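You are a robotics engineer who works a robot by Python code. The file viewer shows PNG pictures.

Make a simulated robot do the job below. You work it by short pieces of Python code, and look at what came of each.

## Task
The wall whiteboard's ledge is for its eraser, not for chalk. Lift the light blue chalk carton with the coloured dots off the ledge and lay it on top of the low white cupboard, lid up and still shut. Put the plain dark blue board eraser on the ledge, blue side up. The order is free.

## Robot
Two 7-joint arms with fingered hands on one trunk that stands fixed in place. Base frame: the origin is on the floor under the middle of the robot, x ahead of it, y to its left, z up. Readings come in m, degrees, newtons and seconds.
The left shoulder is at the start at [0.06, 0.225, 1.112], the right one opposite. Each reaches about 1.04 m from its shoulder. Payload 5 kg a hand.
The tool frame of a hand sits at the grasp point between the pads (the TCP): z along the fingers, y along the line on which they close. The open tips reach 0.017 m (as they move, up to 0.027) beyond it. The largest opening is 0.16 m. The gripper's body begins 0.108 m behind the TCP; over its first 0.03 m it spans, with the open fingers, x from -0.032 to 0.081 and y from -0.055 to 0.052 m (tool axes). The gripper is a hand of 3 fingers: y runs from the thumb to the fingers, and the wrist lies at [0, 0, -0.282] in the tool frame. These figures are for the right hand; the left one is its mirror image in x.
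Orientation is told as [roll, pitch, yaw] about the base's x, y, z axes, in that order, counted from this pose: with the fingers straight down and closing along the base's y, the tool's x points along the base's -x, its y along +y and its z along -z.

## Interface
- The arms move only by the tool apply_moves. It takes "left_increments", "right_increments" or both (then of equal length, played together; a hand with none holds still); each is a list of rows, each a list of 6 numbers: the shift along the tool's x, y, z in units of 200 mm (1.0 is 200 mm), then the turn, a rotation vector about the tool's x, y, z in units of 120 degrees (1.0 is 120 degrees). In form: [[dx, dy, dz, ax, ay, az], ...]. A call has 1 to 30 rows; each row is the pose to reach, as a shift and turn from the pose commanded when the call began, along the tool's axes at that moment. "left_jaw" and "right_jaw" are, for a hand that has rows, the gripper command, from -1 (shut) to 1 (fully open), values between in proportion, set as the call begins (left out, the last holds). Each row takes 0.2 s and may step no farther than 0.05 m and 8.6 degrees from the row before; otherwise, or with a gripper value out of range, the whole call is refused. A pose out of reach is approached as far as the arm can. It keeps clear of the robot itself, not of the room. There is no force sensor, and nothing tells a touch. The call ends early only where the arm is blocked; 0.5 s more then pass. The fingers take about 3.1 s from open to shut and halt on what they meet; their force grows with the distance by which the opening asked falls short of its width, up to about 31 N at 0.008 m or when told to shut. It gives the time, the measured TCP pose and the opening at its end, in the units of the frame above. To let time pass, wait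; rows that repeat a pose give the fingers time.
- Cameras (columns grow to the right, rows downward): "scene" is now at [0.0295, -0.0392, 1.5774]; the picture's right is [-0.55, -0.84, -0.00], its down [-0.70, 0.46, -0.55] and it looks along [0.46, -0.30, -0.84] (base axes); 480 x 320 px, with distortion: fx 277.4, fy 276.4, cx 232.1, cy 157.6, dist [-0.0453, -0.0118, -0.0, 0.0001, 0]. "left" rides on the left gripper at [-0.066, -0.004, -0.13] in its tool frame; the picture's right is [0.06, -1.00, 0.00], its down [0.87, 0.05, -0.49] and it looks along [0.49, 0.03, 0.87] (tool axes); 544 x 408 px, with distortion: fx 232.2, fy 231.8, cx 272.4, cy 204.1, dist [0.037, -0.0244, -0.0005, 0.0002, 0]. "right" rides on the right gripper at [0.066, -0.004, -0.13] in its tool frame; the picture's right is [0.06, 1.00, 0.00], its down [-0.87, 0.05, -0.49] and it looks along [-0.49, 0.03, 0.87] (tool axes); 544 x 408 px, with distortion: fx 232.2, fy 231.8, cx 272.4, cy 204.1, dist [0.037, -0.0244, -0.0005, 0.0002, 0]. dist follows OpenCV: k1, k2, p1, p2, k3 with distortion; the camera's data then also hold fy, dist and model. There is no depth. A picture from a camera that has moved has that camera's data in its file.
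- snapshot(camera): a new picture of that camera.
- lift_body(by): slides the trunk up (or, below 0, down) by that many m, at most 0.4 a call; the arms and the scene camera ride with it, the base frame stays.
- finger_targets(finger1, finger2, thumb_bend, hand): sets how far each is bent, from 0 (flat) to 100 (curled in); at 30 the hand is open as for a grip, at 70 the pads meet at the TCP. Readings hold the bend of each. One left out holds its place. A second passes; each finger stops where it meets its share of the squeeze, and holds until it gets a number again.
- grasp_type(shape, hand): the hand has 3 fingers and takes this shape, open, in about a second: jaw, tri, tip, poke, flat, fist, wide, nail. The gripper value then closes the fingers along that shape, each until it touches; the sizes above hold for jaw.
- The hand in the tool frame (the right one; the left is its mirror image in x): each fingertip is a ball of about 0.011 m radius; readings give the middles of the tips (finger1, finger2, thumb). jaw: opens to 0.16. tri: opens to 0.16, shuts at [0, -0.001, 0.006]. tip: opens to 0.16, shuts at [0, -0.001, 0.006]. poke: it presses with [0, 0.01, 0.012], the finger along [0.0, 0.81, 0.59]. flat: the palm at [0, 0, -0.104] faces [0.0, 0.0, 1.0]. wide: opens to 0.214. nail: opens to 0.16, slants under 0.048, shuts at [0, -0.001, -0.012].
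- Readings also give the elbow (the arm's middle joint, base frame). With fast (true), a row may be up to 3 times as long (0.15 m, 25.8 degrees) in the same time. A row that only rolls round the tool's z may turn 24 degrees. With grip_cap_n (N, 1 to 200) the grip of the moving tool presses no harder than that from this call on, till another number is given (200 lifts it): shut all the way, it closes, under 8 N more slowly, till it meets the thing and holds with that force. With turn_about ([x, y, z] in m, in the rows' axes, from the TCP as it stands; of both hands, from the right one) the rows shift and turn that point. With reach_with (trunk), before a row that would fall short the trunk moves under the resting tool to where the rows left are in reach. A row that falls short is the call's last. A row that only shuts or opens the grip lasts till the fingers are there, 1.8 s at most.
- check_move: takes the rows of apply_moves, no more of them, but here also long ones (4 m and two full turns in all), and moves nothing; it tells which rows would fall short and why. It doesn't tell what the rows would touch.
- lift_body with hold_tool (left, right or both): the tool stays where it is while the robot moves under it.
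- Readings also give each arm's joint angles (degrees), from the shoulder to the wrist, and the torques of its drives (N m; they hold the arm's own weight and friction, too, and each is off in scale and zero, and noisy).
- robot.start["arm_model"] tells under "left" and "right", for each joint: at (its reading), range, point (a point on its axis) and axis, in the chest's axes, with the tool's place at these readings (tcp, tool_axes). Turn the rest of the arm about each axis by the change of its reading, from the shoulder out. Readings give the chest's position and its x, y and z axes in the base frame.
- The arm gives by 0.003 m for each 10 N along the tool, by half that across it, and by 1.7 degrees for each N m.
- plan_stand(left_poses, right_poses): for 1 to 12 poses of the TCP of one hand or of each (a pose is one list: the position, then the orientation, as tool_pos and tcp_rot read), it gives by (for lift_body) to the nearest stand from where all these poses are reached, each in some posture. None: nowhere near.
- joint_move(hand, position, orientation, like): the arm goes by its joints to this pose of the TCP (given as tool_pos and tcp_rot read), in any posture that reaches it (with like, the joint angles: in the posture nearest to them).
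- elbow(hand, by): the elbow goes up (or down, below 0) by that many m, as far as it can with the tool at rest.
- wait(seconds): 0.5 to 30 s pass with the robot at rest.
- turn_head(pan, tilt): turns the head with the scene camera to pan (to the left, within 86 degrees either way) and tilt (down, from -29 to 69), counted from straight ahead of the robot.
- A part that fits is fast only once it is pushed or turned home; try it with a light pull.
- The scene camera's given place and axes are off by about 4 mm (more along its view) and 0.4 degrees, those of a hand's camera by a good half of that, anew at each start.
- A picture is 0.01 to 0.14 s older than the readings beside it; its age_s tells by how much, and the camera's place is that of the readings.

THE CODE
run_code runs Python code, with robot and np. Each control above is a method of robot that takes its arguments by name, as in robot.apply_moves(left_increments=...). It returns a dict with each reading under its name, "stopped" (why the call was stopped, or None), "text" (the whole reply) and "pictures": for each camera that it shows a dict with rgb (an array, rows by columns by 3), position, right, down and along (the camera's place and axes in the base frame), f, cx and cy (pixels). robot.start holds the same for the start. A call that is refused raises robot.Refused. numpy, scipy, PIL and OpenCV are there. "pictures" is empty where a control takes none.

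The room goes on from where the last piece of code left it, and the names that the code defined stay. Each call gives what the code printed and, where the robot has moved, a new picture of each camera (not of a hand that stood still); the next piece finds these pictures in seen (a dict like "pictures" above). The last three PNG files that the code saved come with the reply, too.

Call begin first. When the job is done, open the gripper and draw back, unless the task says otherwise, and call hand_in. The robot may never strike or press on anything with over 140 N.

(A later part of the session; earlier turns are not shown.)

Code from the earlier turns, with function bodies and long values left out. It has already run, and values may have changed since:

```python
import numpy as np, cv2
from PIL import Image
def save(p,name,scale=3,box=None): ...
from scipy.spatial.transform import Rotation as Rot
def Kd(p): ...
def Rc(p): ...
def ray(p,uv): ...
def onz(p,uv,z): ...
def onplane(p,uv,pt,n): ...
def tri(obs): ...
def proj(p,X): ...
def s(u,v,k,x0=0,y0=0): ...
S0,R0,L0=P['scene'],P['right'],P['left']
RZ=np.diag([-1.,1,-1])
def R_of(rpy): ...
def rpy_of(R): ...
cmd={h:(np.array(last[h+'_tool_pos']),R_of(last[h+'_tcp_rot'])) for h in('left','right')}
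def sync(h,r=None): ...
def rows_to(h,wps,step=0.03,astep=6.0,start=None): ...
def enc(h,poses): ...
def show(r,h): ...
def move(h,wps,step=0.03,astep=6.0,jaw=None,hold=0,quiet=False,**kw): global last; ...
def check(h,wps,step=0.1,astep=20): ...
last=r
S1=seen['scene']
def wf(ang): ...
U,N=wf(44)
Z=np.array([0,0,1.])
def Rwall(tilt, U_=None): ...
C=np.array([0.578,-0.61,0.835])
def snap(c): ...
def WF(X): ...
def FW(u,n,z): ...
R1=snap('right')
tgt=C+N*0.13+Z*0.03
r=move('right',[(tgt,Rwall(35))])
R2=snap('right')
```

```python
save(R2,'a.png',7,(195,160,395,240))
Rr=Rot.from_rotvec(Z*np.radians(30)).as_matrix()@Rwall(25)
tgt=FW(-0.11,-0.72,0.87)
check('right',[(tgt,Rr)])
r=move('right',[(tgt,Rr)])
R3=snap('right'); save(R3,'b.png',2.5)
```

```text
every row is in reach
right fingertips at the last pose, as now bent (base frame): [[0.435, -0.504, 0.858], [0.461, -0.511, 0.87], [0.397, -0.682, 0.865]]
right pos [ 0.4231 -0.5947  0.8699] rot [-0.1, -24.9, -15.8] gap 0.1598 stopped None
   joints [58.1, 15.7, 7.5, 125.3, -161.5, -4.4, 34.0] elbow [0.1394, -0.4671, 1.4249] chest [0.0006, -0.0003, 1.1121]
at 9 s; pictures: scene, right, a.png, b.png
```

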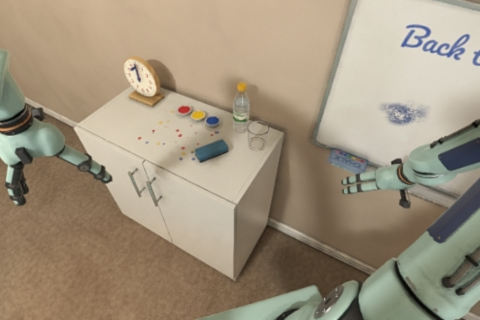

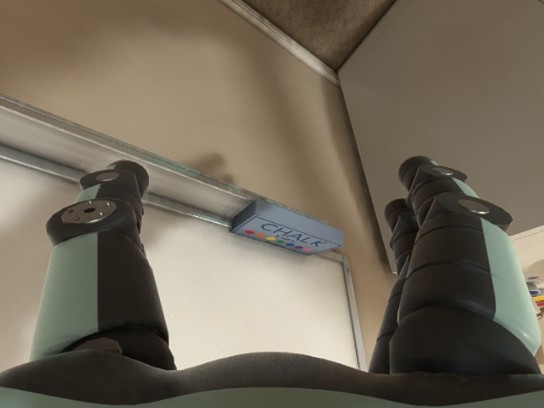

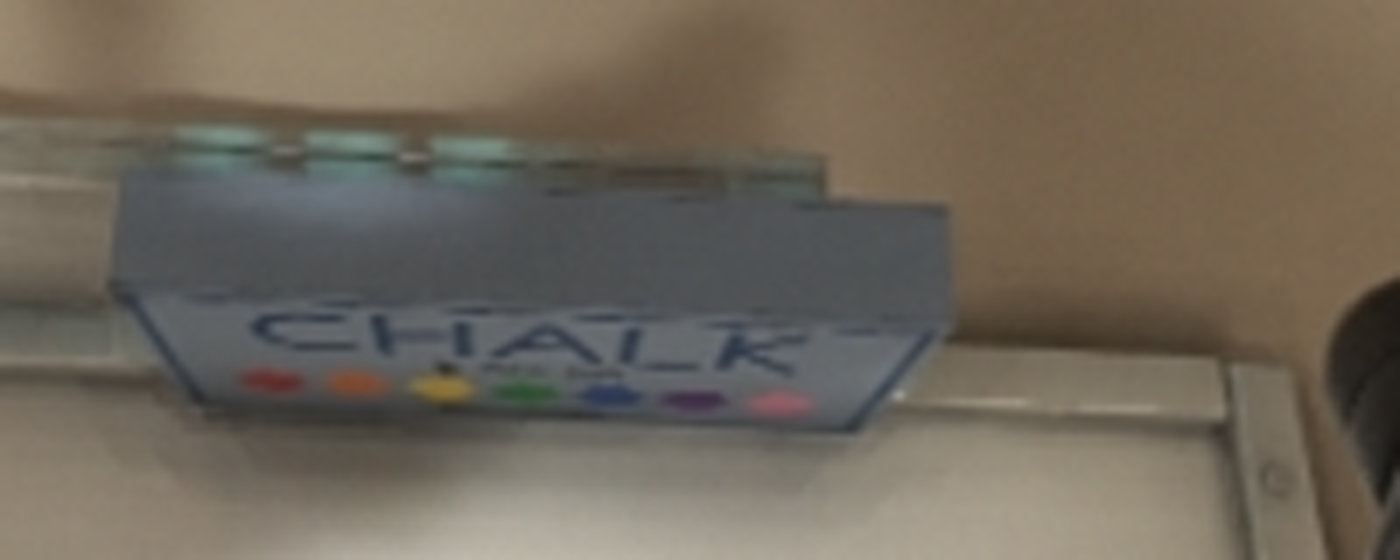

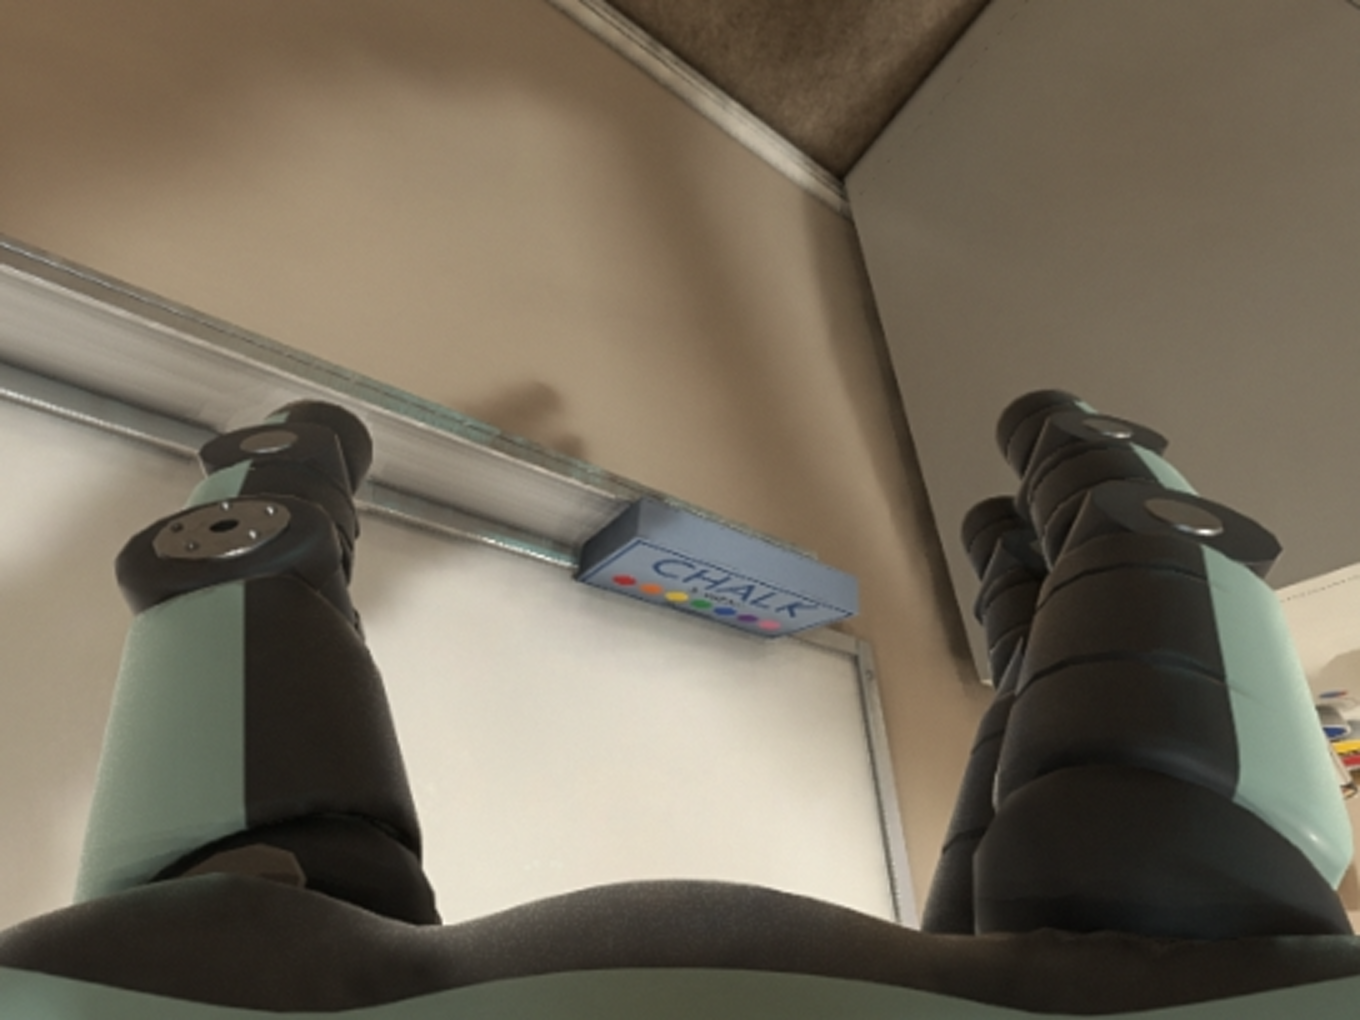

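```python
save(R3,'a.png',8,(200,170,370,275))
obs={
'a':[(R0,s(177,425,8,170,110)),(R1,s(196,582,10,210,140)),(R2,s(205,403,7,195,160)),(R3,s(578,580,2.5))],
'b':[(R0,s(412,186,8,170,110)),(R1,s(153,250,10,210,140)),(R2,s(124,291,7,195,160)),(R3,s(638,539,2.5))],
'c':[(R0,s(925,708,8,170,110)),(R1,s(1095,293,10,210,140)),(R2,s(940,330,7,195,160))],
'd':[(R0,s(679,876,8,170,110)),(R1,s(1020,620,10,210,140)),(R2,s(850,430,7,195,160))],
'red':[(R0,s(311,431,8,170,110)),(R1,s(298,506,10,210,140)),(R2,s(271,381,7,195,160)),(R3,s(624,580,2.5))],
'pink':[(R0,s(680,775,8,170,110)),(R1,s(924,533,10,210,140)),(R2,s(779,404,7,195,160)),(R3,s(768,624,2.5))],
'b_bot':[(R0,s(450,133,8,170,110)),(R1,s(160,143,10,210,140)),(R2,s(122,168,7,195,160)),(R3,s(641,499,2.5))],
'c_bot':[(R0,s(940,650,8,170,110)),(R1,s(1098,183,10,210,140)),(R2,s(947,207,7,195,160)),(R3,s(857,576,2.5))],
'board_inner_corner':[(R0,s(905,1078,8,170,110)),(R1,s(896,509,2.5)),(R2,s(1228,425,7,195,160)),(R3,s(858,656,2.5))],
'ledge_end_bot':[(R2,s(826,157,7,195,160)),(R3,s(817,553,2.5))],
'cup_back_bot':[(R0,s(735,388,2.5)),(R1,s(848,210,2.5)),(R3,s(845,180,2.5))],
}
for k,o in obs.items():
    X,e=tri(o); print(k,X,WF(X),e)
```

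```text
a [ 0.5612 -0.6834  0.8135] [-0.071  -0.8815  0.8135] [0.0008 0.0012 0.0026 0.001 ]
b [ 0.5149 -0.6374  0.8222] [-0.0724 -0.8162  0.8222] [0.0013 0.0004 0.0015 0.0001]
c [ 0.6049 -0.5454  0.8235] [ 0.0563 -0.8126  0.8235] [0.001  0.0008 0.0014]
d [ 0.651  -0.5914  0.8146] [ 0.0575 -0.8776  0.8146] [0.0006 0.0002 0.0005]
red [ 0.5597 -0.6584  0.8166] [-0.0547 -0.8624  0.8166] [0.0011 0.0004 0.0014 0.    ]
pink [ 0.6265 -0.5914  0.8163] [ 0.0398 -0.8606  0.8163] [0.001  0.0002 0.0014 0.0006]
b_bot [ 0.5097 -0.6348  0.8035] [-0.0744 -0.8107  0.8035] [0.0009 0.0005 0.0014 0.0013]
c_bot [ 0.6025 -0.5406  0.8028] [ 0.0579 -0.8074  0.8028] [0.0016 0.0002 0.0016 0.0013]
board_inner_corner [ 0.7066 -0.5396  0.808 ] [ 0.1334 -0.8791  0.808 ] [0.0013 0.0017 0.0011 0.0021]
ledge_end_bot [ 0.5989 -0.5595  0.7882] [ 0.0421 -0.8185  0.7882] [0.0009 0.0009]
cup_back_bot [ 0.7983 -0.4433 -0.0125] [ 0.2663 -0.8735 -0.0125] [0.0042 0.0039 0.001 ]
at 9 s; pictures: a.png
```

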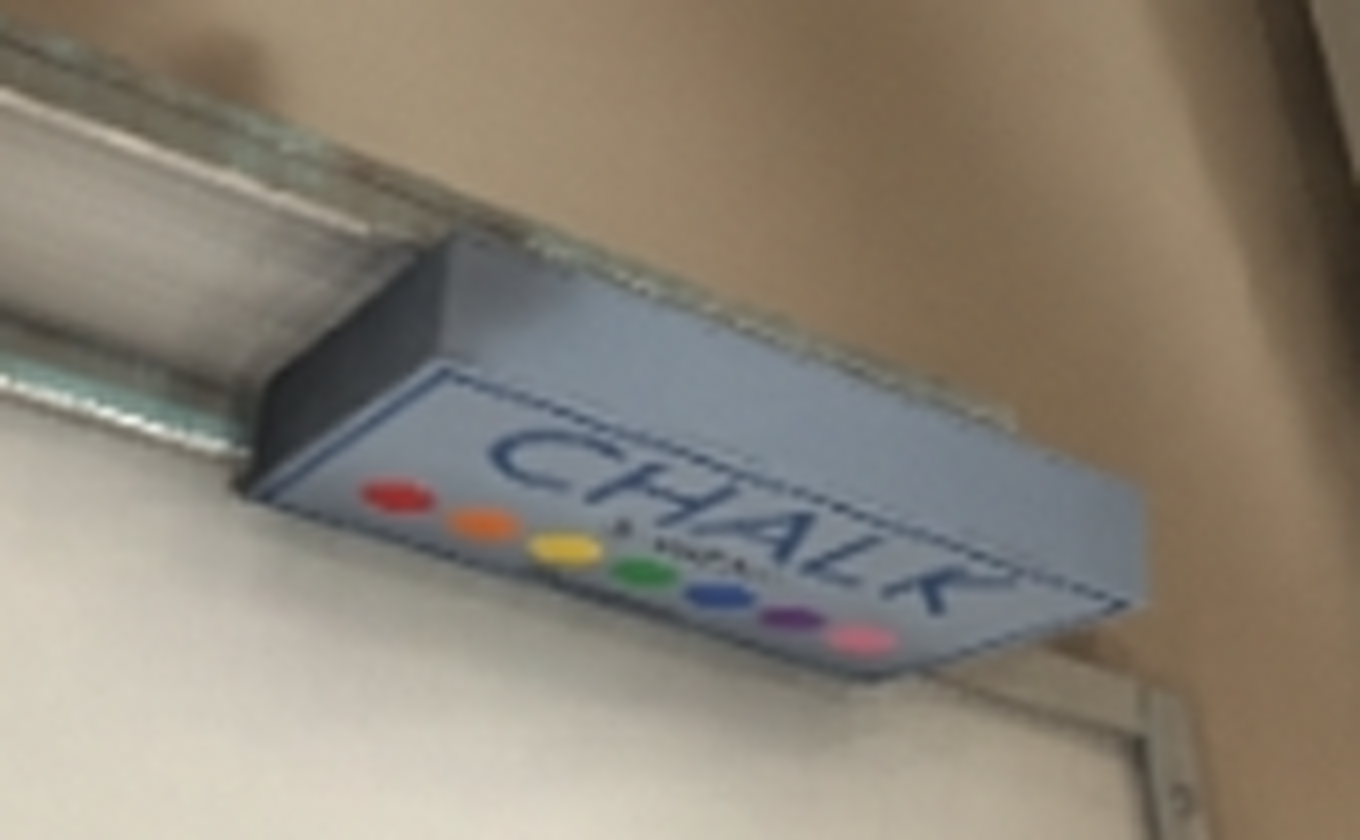

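```python
def Ryt(yaw,tilt): return R_of([0,-tilt,yaw])
w=[([0.45,-0.48,1.02],Ryt(-15,10)),([0.62,-0.25,1.03],Ryt(0,5))]
check('right',w)
r=move('right',w)
E1=snap('right'); save(E1,'a.png',2.5)
w=[([0.71,-0.12,0.97],Ryt(14,10))]
check('right',w)
r=move('right',w)
E2=snap('right'); save(E2,'b.png',2.5)
```

```text
every row is in reach
right fingertips at the last pose, as now bent (base frame): [[0.606, -0.159, 1.022], [0.636, -0.159, 1.024], [0.62, -0.341, 1.024]]
right pos [ 0.6212 -0.2489  1.0272] rot [-0.5, -4.7, -0.1] gap 0.1598 stopped None
   joints [-48.5, 46.3, -70.5, 94.2, -132.8, -69.6, 84.7] elbow [0.2895, -0.1316, 1.4325] chest [0.0004, -0.0003, 1.1125]
every row is in reach
right fingertips at the last pose, as now bent (base frame): [[0.675, -0.035, 0.96], [0.704, -0.028, 0.965], [0.733, -0.208, 0.964]]
right pos [ 0.7093 -0.1183  0.9676] rot [-0.3, -9.9, 14.1] gap 0.1598 stopped None
   joints [-44.8, 58.3, -59.1, 81.3, -127.4, -64.3, 79.1] elbow [0.3318, -0.083, 1.3737] chest [0.0001, -0.0003, 1.1122]
at 16 s; pictures: scene, right, a.png, b.png
```

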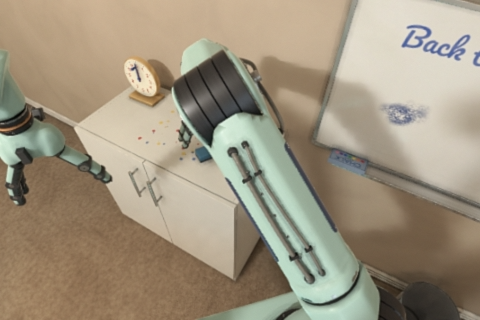

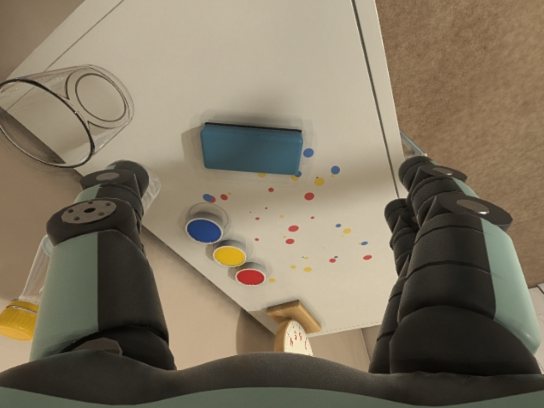

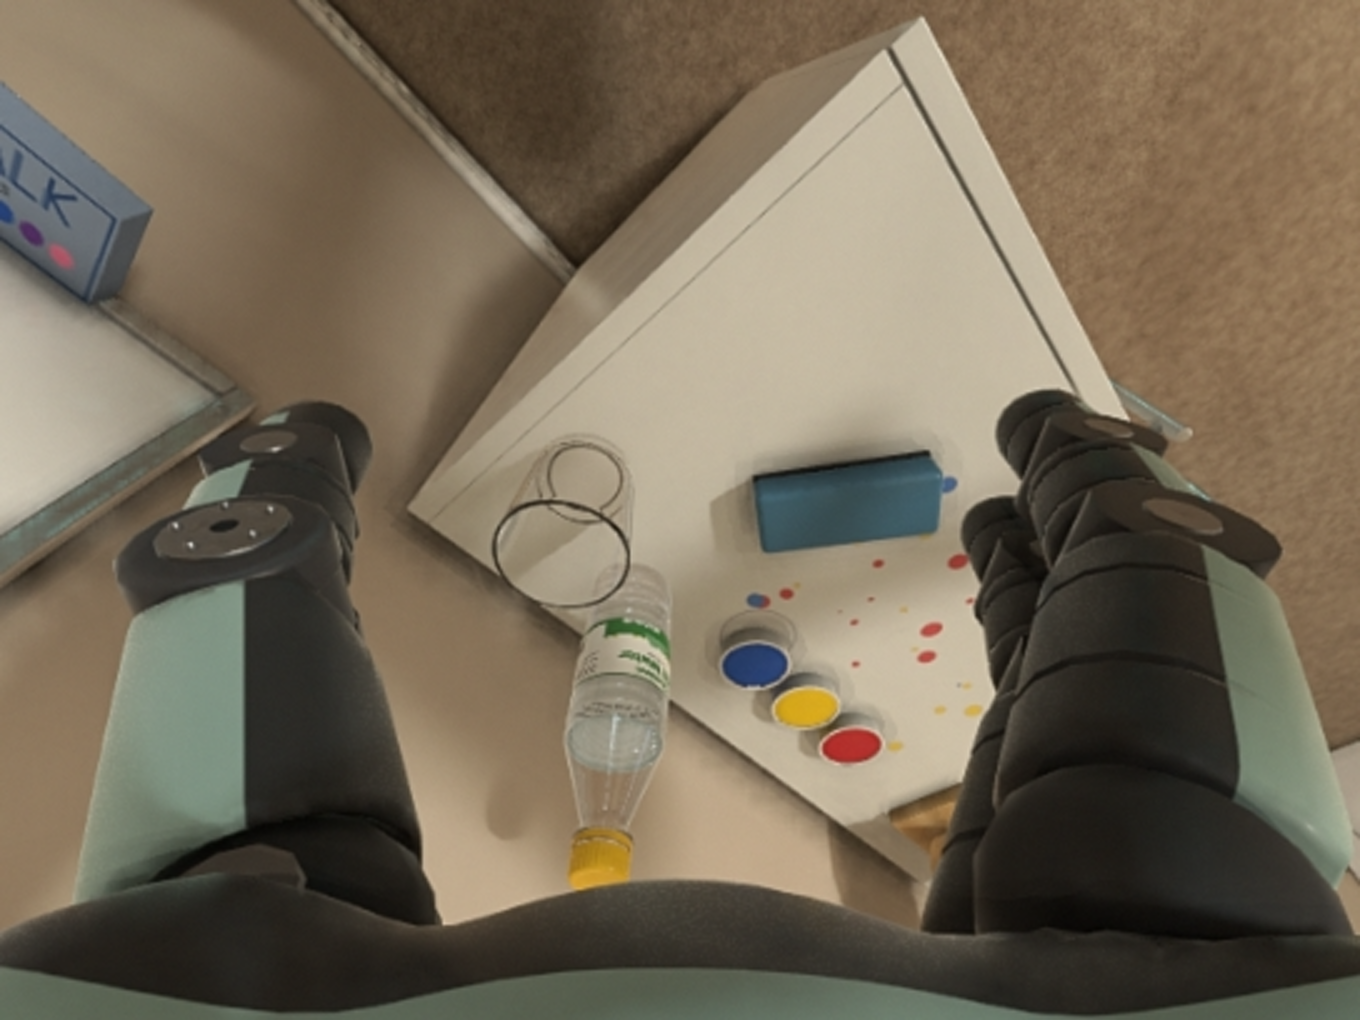

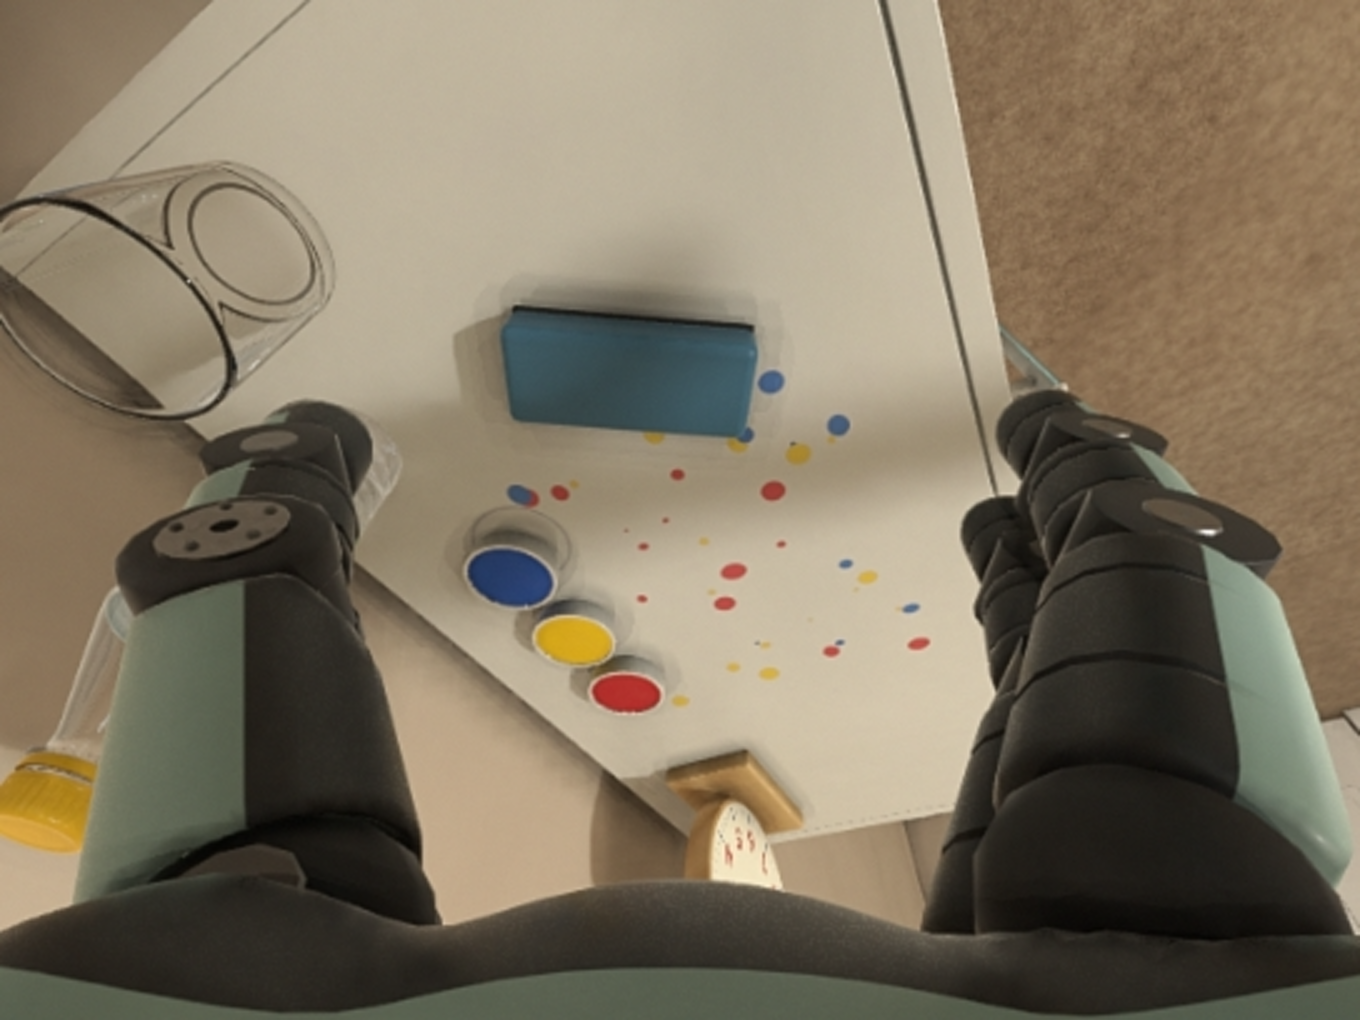

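```python
save(E1,'a.png',10,(285,165,400,245))
save(E2,'b.png',10,(190,110,320,195))
k=2.5
obs={
'dot1':[(E1,s(878,564,k)),(E2,s(677,475,k))],
'dot2':[(E1,s(931,629,k)),(E2,s(733,571,k))],
'dot3':[(E1,s(926,657,k)),(E2,s(724,603,k))],
'dot4':[(E1,s(786,594,k)),(E2,s(560,493,k))],
'dot5':[(E1,s(973,710,k)),(E2,s(769,673,k))],
'er_bot_near_r':[(E1,s(755,478,k)),(E2,s(514,306,k))],
'er_bot_near_l':[(E1,s(929,451,k)),(E2,s(753,325,k))],
'er_top_far_r':[(E1,s(763,551,k)),(E2,s(512,420,k))],
'er_top_far_l':[(E1,s(937,532,k)),(E2,s(744,436,k))],
'bluepot':[(E1,s(755,665,k)),(E2,s(510,577,k))],
'cap':[(E1,s(600,875,k)),(E2,s(42,825,k))],
'glassrim':[(E1,s(561,553,k)),(E2,s(115,310,k))],
'glassbot':[(E1,s(584,478,k)),(E2,s(251,244,k))],
}
for kk,o in obs.items():
    X,e=tri(o); print(kk,X,WF(X),e)
for nm,uv in [('front right',s(921,17,k)),('back right',s(408,510,k)),('front mid',s(1112,385,k))]:
    X=onz(E1,uv,0.79); print(nm,X,WF(X))
```

```text
dot1 [ 0.8204 -0.0899  0.803 ] [ 0.5277 -0.6346  0.803 ] [0.0006 0.0006]
dot2 [ 0.8857 -0.0297  0.8032] [ 0.6165 -0.6366  0.8032] [0.0008 0.0008]
dot3 [ 0.9184 -0.0243  0.8034] [ 0.6438 -0.6554  0.8034] [0.0012 0.0012]
dot4 [ 0.8589 -0.1541  0.7996] [ 0.5108 -0.7075  0.7996] [0.0009 0.0009]
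dot5 [0.9866 0.0397 0.8024] [ 0.7372 -0.6568  0.8024] [0.0011 0.0011]
er_bot_near_r [ 0.7472 -0.1944  0.8073] [ 0.4024 -0.6589  0.8073] [0.0009 0.0009]
er_bot_near_l [ 0.7206 -0.0819  0.8055] [ 0.4615 -0.5594  0.8055] [0.0003 0.0003]
er_top_far_r [ 0.7968 -0.1844  0.8262] [ 0.4451 -0.6862  0.8262] [0.0001 0.0001]
er_top_far_l [ 0.7677 -0.0703  0.8306] [ 0.5034 -0.5839  0.8306] [0.001 0.001]
bluepot [ 0.9246 -0.1725  0.8171] [ 0.5453 -0.7664  0.8171] [0.0012 0.0012]
cap [ 0.8665 -0.2774  1.0101] [ 0.4306 -0.8015  1.0101] [0.0008 0.0008]
glassrim [ 0.7594 -0.3141  0.8839] [ 0.3281 -0.7535  0.8839] [0.0018 0.0018]
glassbot [ 0.7583 -0.3132  0.8021] [ 0.328  -0.7521  0.8021] [0.0009 0.0009]
front right [ 0.502  -0.1475  0.79  ] [ 0.2586 -0.4549  0.79  ]
back right [ 0.8042 -0.4489  0.79  ] [ 0.2667 -0.8816  0.79  ]
front mid [0.6742 0.0271 0.79  ] [ 0.5038 -0.4489  0.79  ]
at 16 s; pictures: a.png, b.png
```

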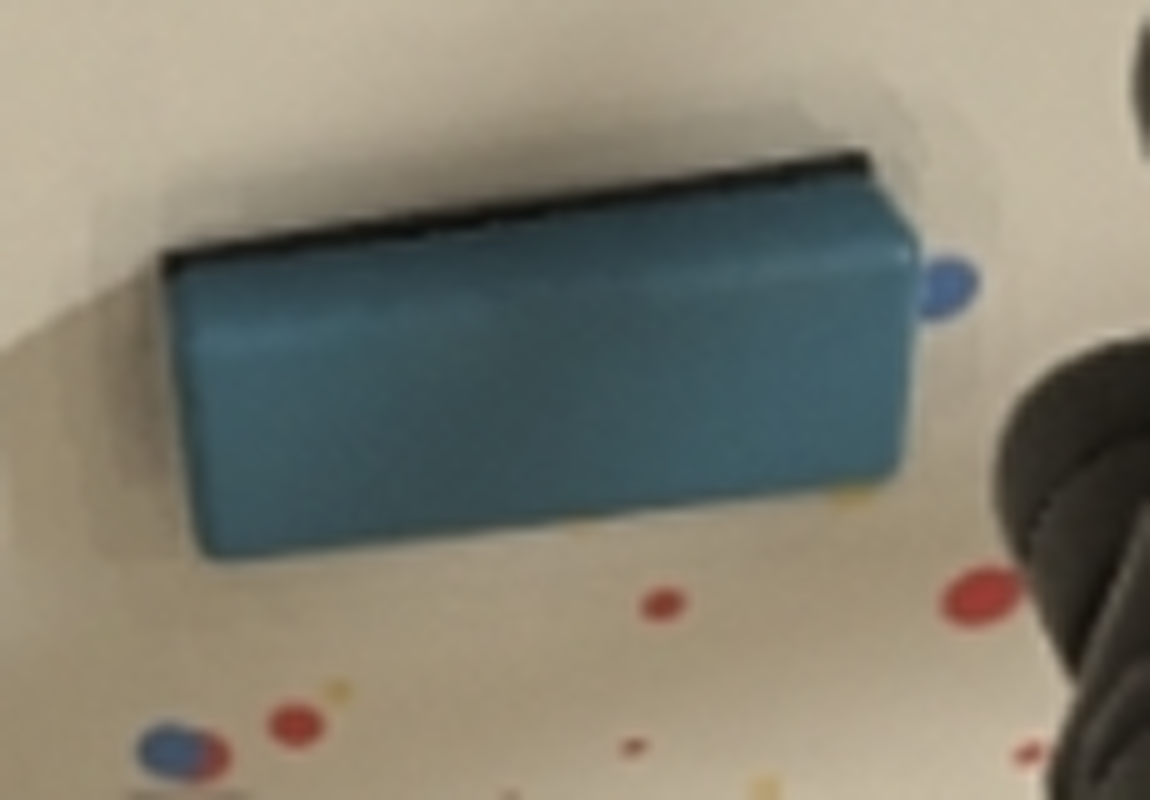

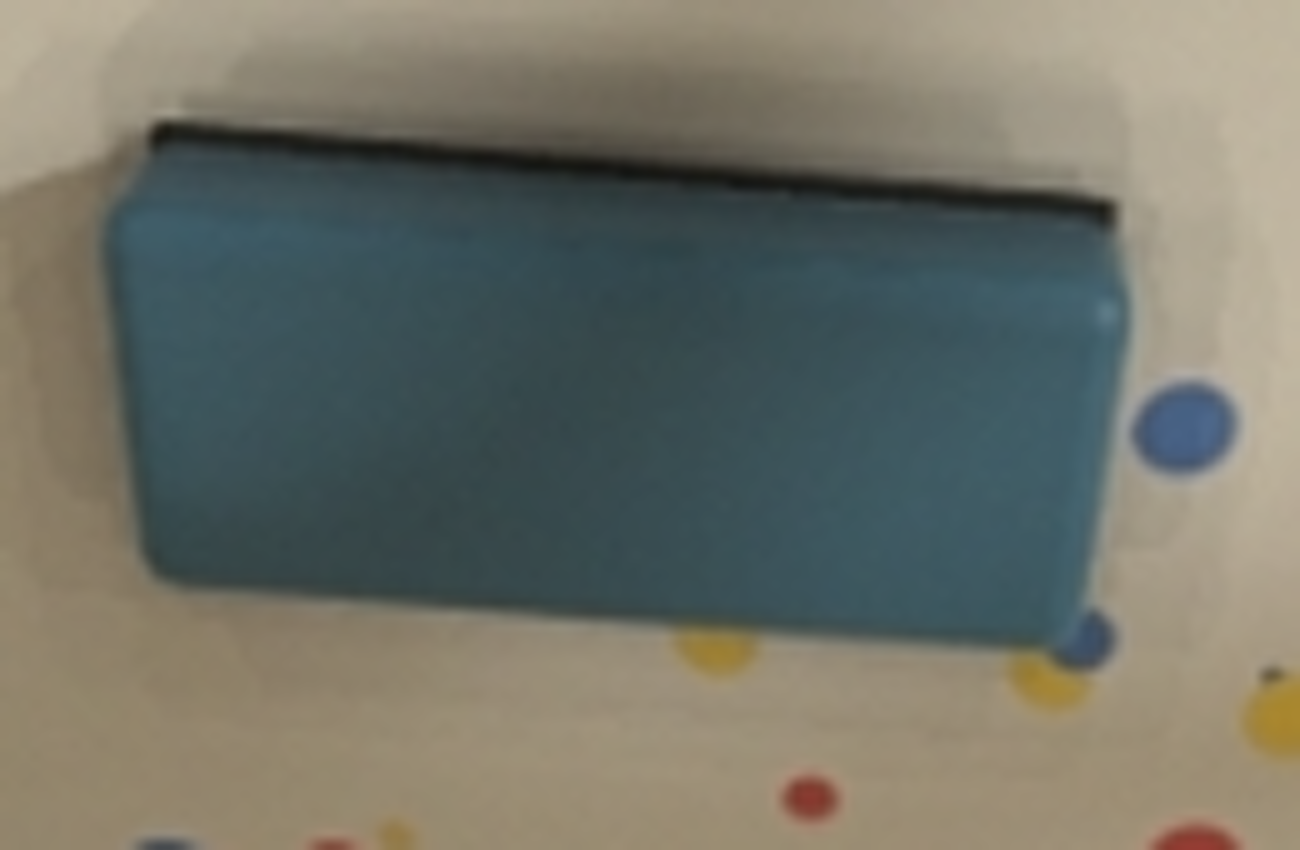

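```python
def jaw(h,val,n=4,**kw):
    global last
    r=robot.apply_moves(**{h+'_increments':[[0]*6]*n,h+'_jaw':float(val)},**kw); last=r
    print('jaw',val,'gap',r[h+'_finger_gap'],'bend',r[h+'_bend'],'tips',r[h+'_fingertips'],r['stopped'])
    return r
for g in (0.147,0.134,0.118):
    r=jaw('right',g/0.08-1)
G=snap('right'); save(G,'a.png',2.5)
r=jaw('right',0.147/0.08-1)
print(r['text'])
```

```text
jaw 0.8374999999999999 gap 0.1459 bend [33.0, 33.0, 33.0] tips [[0.0159, 0.0842, 0.0061], [-0.0148, 0.0837, 0.0054], [-0.0001, -0.086, 0.0041]] None
jaw 0.675 gap 0.1338 bend [37.0, 37.0, 37.0] tips [[0.0151, 0.0765, 0.0067], [-0.0151, 0.0771, 0.0067], [-0.0005, -0.0788, 0.0052]] None
jaw 0.47499999999999987 gap 0.1168 bend [41.0, 41.0, 41.0] tips [[0.0148, 0.0691, 0.0053], [-0.0149, 0.0687, 0.0055], [-0.0004, -0.0711, 0.0052]] None
jaw 0.8374999999999999 gap 0.1478 bend [33.0, 33.0, 33.0] tips [[0.0147, 0.0844, 0.0062], [-0.0148, 0.0841, 0.0056], [0.0003, -0.0858, 0.0051]] None
t: 22.2
left_tool_pos: [0.4796, 0.2516, 1.1008]
left_tcp_rot: [0.0, 0.0, 0.0]
left_finger_gap: 0.1598
left_shape: jaw
left_bend: [30.0, 30.0, 30.0]
left_fingertips: [[-0.0146, 0.0911, 0.0057], [0.0145, 0.0915, 0.0058], [-0.0008, -0.0913, 0.0046]]
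left_joint angles: [-28.3, 8.6, -21.3, 109.6, -40.5, 78.1, 83.1]
left_joint torques: [-6.65, -7.25, 5.79, -6.01, -0.05, 0.01, -0.19]
left_elbow: [0.15, 0.3285, 1.4926]
right_tool_pos: [0.7092, -0.1181, 0.9675]
right_tcp_rot: [-0.2, -10.0, 14.1]
right_finger_gap: 0.1478
right_shape: jaw
right_bend: [33.0, 33.0, 33.0]
right_fingertips: [[0.0147, 0.0844, 0.0062], [-0.0148, 0.0841, 0.0056], [0.0003, -0.0858, 0.0051]]
right_joint angles: [-44.8, 58.2, -59.1, 81.5, -127.3, -64.1, 78.9]
right_joint torques: [-13.42, -24.21, -4.89, -6.82, 0.24, 0.17, -0.15]
right_elbow: [0.3318, -0.083, 1.3737]
right joints allow a turn about the tool's z of: [100.0, -270.0]
trunk travel left (down, up): [-0.5, 0.09]
chest position: [0.0002, -0.0002, 1.1121]
chest axes: [[1.0, 0.0, -0.0001], [0.0, 1.0, -0.0001], [0.0001, 0.0001, 1.0]]
head pan, tilt: [-15.1, 48.1]
at 22 s; pictures: scene, right, a.png
```

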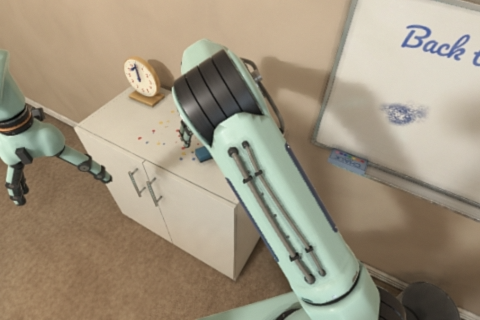

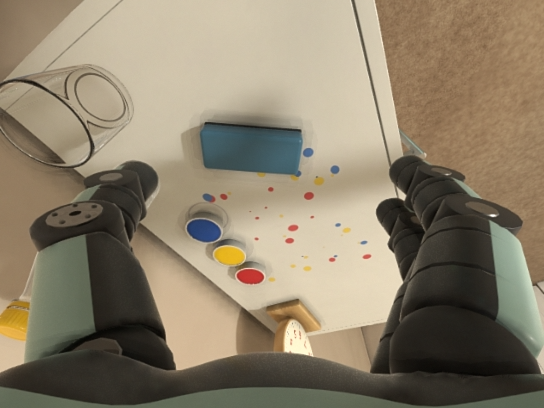

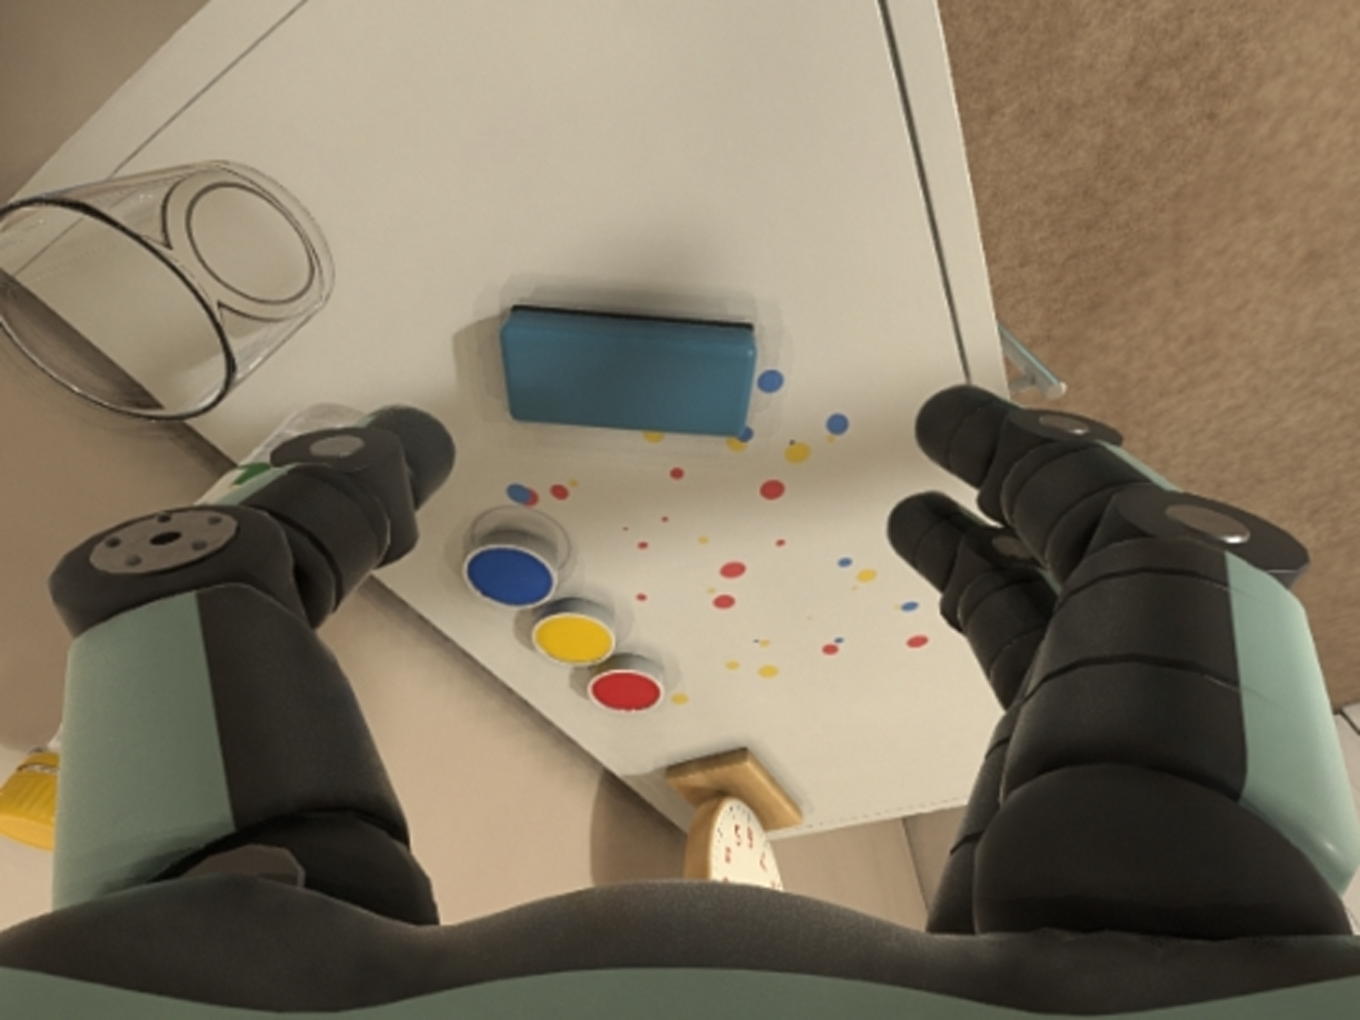

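```python
Ec=np.array([0.758,-0.133,0.818]); Re=Ryt(13.8,15)
def tcp_for(tipc,R): return np.array(tipc)-R[:,2]*0.0057
w=[(tcp_for(Ec+Z*0.06,Re),Re)]
check('right',w)
r=move('right',w,step=0.02,hold=2)
E3=snap('right'); save(E3,'a.png',2.5); save(E3,'b.png',6,(170,80,380,220))
```

```text
every row is in reach
right fingertips at the last pose, as now bent (base frame): [[0.724, -0.054, 0.872], [0.752, -0.047, 0.88], [0.778, -0.216, 0.877]]
right pos [ 0.7564 -0.1327  0.8816] rot [-0.4, -15.0, 14.0] gap 0.1478 stopped None
   joints [-37.0, 65.3, -54.6, 79.1, -122.7, -51.4, 68.3] elbow [0.3754, -0.0874, 1.3203] chest [0.0, -0.0001, 1.1122]
at 24 s; pictures: scene, right, a.png, b.png
```

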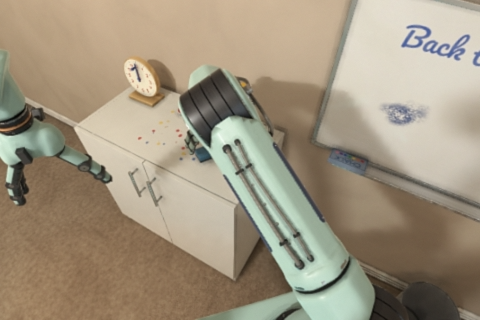

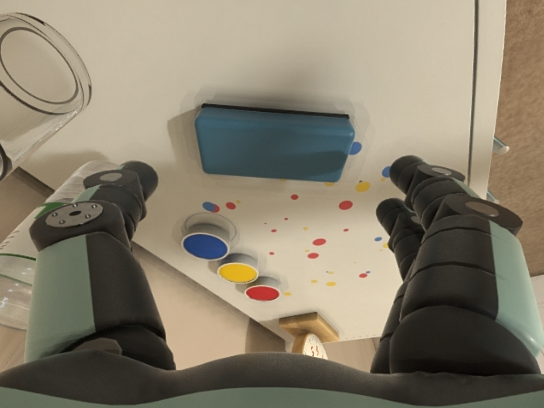

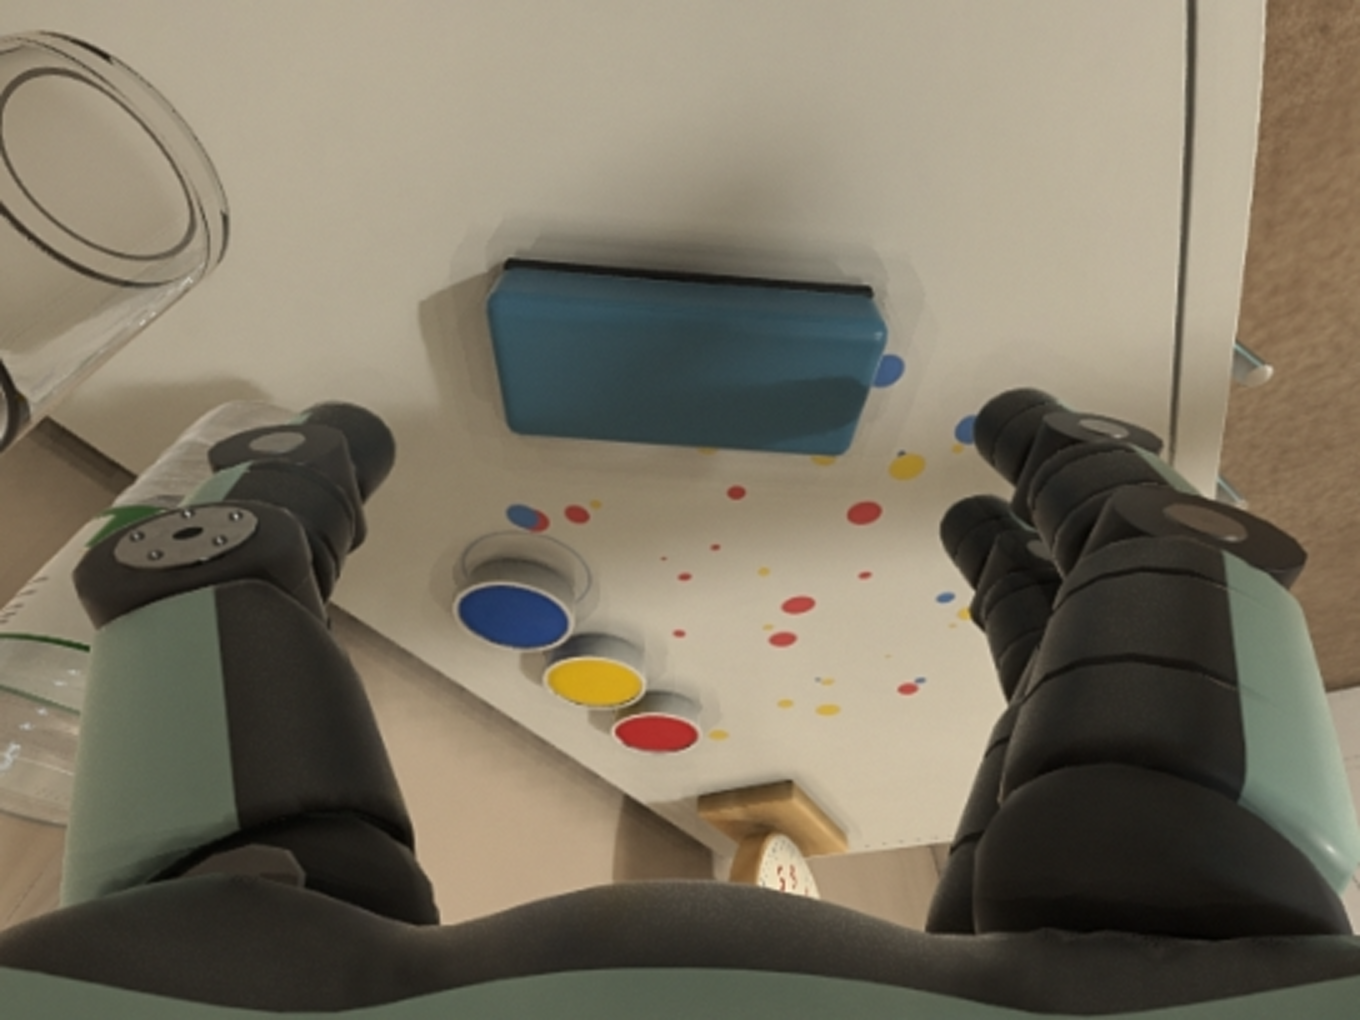

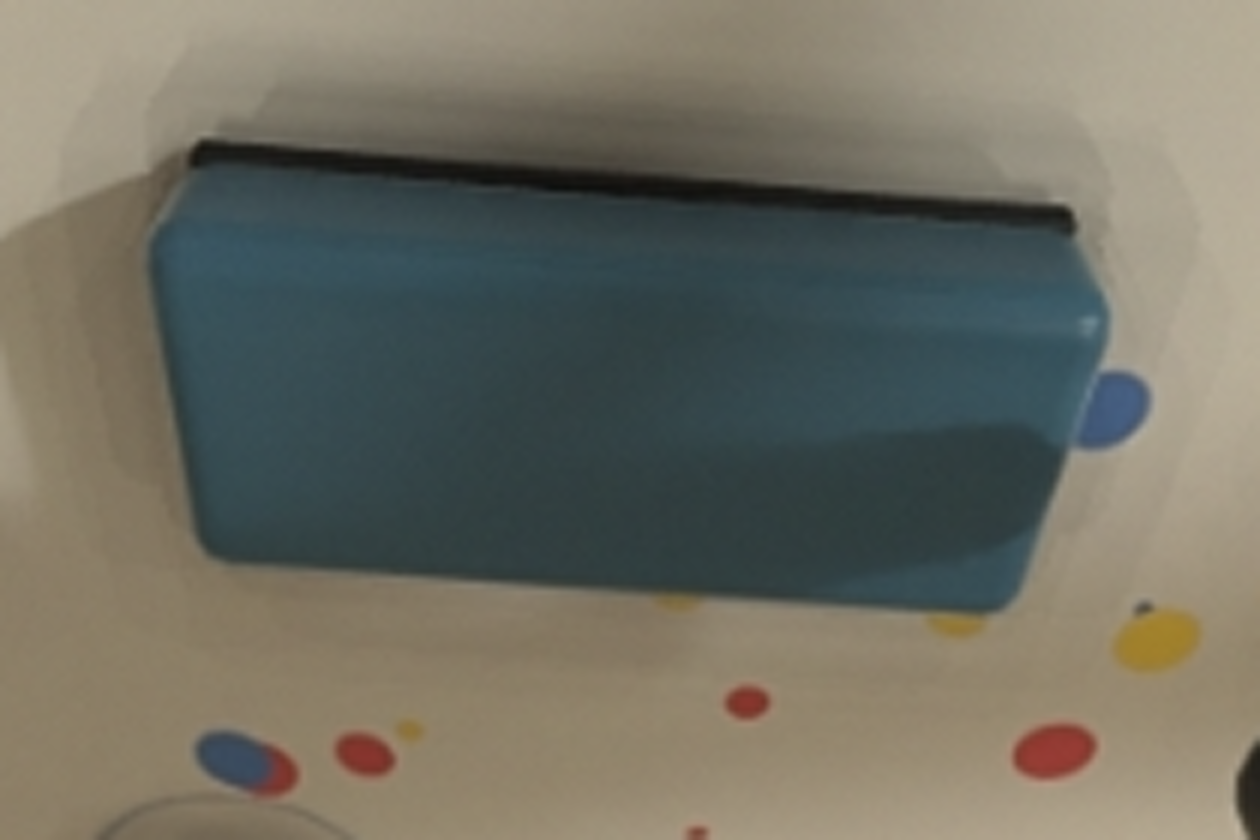

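```python
k=2.5
obs={
'dot1':[(E1,s(662,605,10,285,165)),(E2,s(810,798,10,190,110)),(E3,s(747,702,6,170,80))],
'dot2':[(E1,s(931,629,k)),(E2,s(733,571,k)),(E3,s(798,605,k))],
'dot3':[(E1,s(980,597,10,285,165)),(E2,s(773,491,k)),(E3,s(1054,751,6,170,80))],
'dot4':[(E1,s(296,725,10,285,165)),(E2,s(560,493,k)),(E3,s(364,754,6,170,80))],
'dot5':[(E1,s(973,710,k)),(E2,s(769,673,k)),(E3,s(827,710,k))],
'er_bot_near_r':[(E1,s(162,254,10,285,165)),(E2,s(153,120,10,190,110)),(E3,s(196,139,6,170,80))],
'er_bot_near_l':[(E1,s(866,150,10,285,165)),(E2,s(1115,201,10,190,110)),(E3,s(1072,207,6,170,80))],
'er_top_far_r':[(E1,s(203,562,10,285,165)),(E2,s(150,582,10,190,110)),(E3,s(205,560,6,170,80))],
'er_top_far_l':[(E1,s(900,478,10,285,165)),(E2,s(1070,648,10,190,110)),(E3,s(1012,613,6,170,80))],
'er_top_near_l_hl':[(E1,s(905,256,10,285,165)),(E2,s(1106,315,10,190,110)),(E3,s(1088,325,6,170,80))],
}
for kk,o in obs.items():
    X,e=tri(o); print(kk,X,e)
def box_pts(c,R,dims):
    pts=np.array([[a,b,d] for a in(-.5,.5) for b in(-.5,.5) for d in(-.5,.5)])*np.array(dims)
    return pts@R.T+c
def overlay(p,name,boxes=(),lines=(),pts=(),scale=5,box=None):
    im=np.asarray(p['rgb']).astype(np.uint8); x0=y0=0
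    if box: x0,y0,x1,y1=box; im=im[y0:y1,x0:x1]
    im=np.ascontiguousarray(cv2.resize(im,None,fx=scale,fy=scale,interpolation=cv2.INTER_CUBIC))
    def T(X): return (proj(p,X)-[x0,y0]+.5)*scale-.5
    L=list(lines)
    for B in boxes:
        for i in range(8):
            for j in (1,2,4):
                if not i&j: L.append((B[i],B[i|j]))
    for a,b in L:
        q=T(np.linspace(a,b,20)); cv2.polylines(im,[np.round(q).astype(np.int32)],False,(255,0,0),1,cv2.LINE_AA)
    for X in pts:
        q=T(X)[0]; cv2.circle(im,tuple(int(round(v)) for v in q),4,(0,255,0),-1)
    Image.fromarray(im).save(name)
Rz=lambda a:Rot.from_euler('z',a,degrees=True).as_matrix()
B=box_pts(np.array([0.757,-0.133,0.815]),Rz(13.8),(0.052,0.12,0.03))
overlay(E3,'a.png',[B],scale=6,box=(170,80,380,220))
overlay(E1,'b.png',[B],scale=10,box=(285,165,400,245))
overlay(S1,'c.png',[B],scale=14,box=(180,125,245,175))
```

```text
dot1 [ 0.8207 -0.0897  0.8017] [0.0008 0.0006 0.0003]
dot2 [ 0.8868 -0.0289  0.8018] [0.001  0.0007 0.0004]
dot3 [ 0.8146 -0.0304  0.8014] [0.0008 0.0005 0.0003]
dot4 [ 0.8591 -0.1539  0.799 ] [0.0007 0.0007 0.0002]
dot5 [0.9899 0.0416 0.7998] [0.0012 0.0011 0.0002]
er_bot_near_r [ 0.7489 -0.1955  0.802 ] [0.0007 0.0007 0.0004]
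er_bot_near_l [ 0.7215 -0.0808  0.802 ] [0.     0.0001 0.0001]
er_top_far_r [ 0.7976 -0.1841  0.8267] [0.0003 0.0008 0.0007]
er_top_far_l [ 0.7666 -0.0714  0.8325] [0.0005 0.0004 0.0002]
er_top_near_l_hl [ 0.7245 -0.0836  0.8314] [0.0004 0.0005 0.0002]
at 24 s; pictures: a.png, b.png, c.png
```

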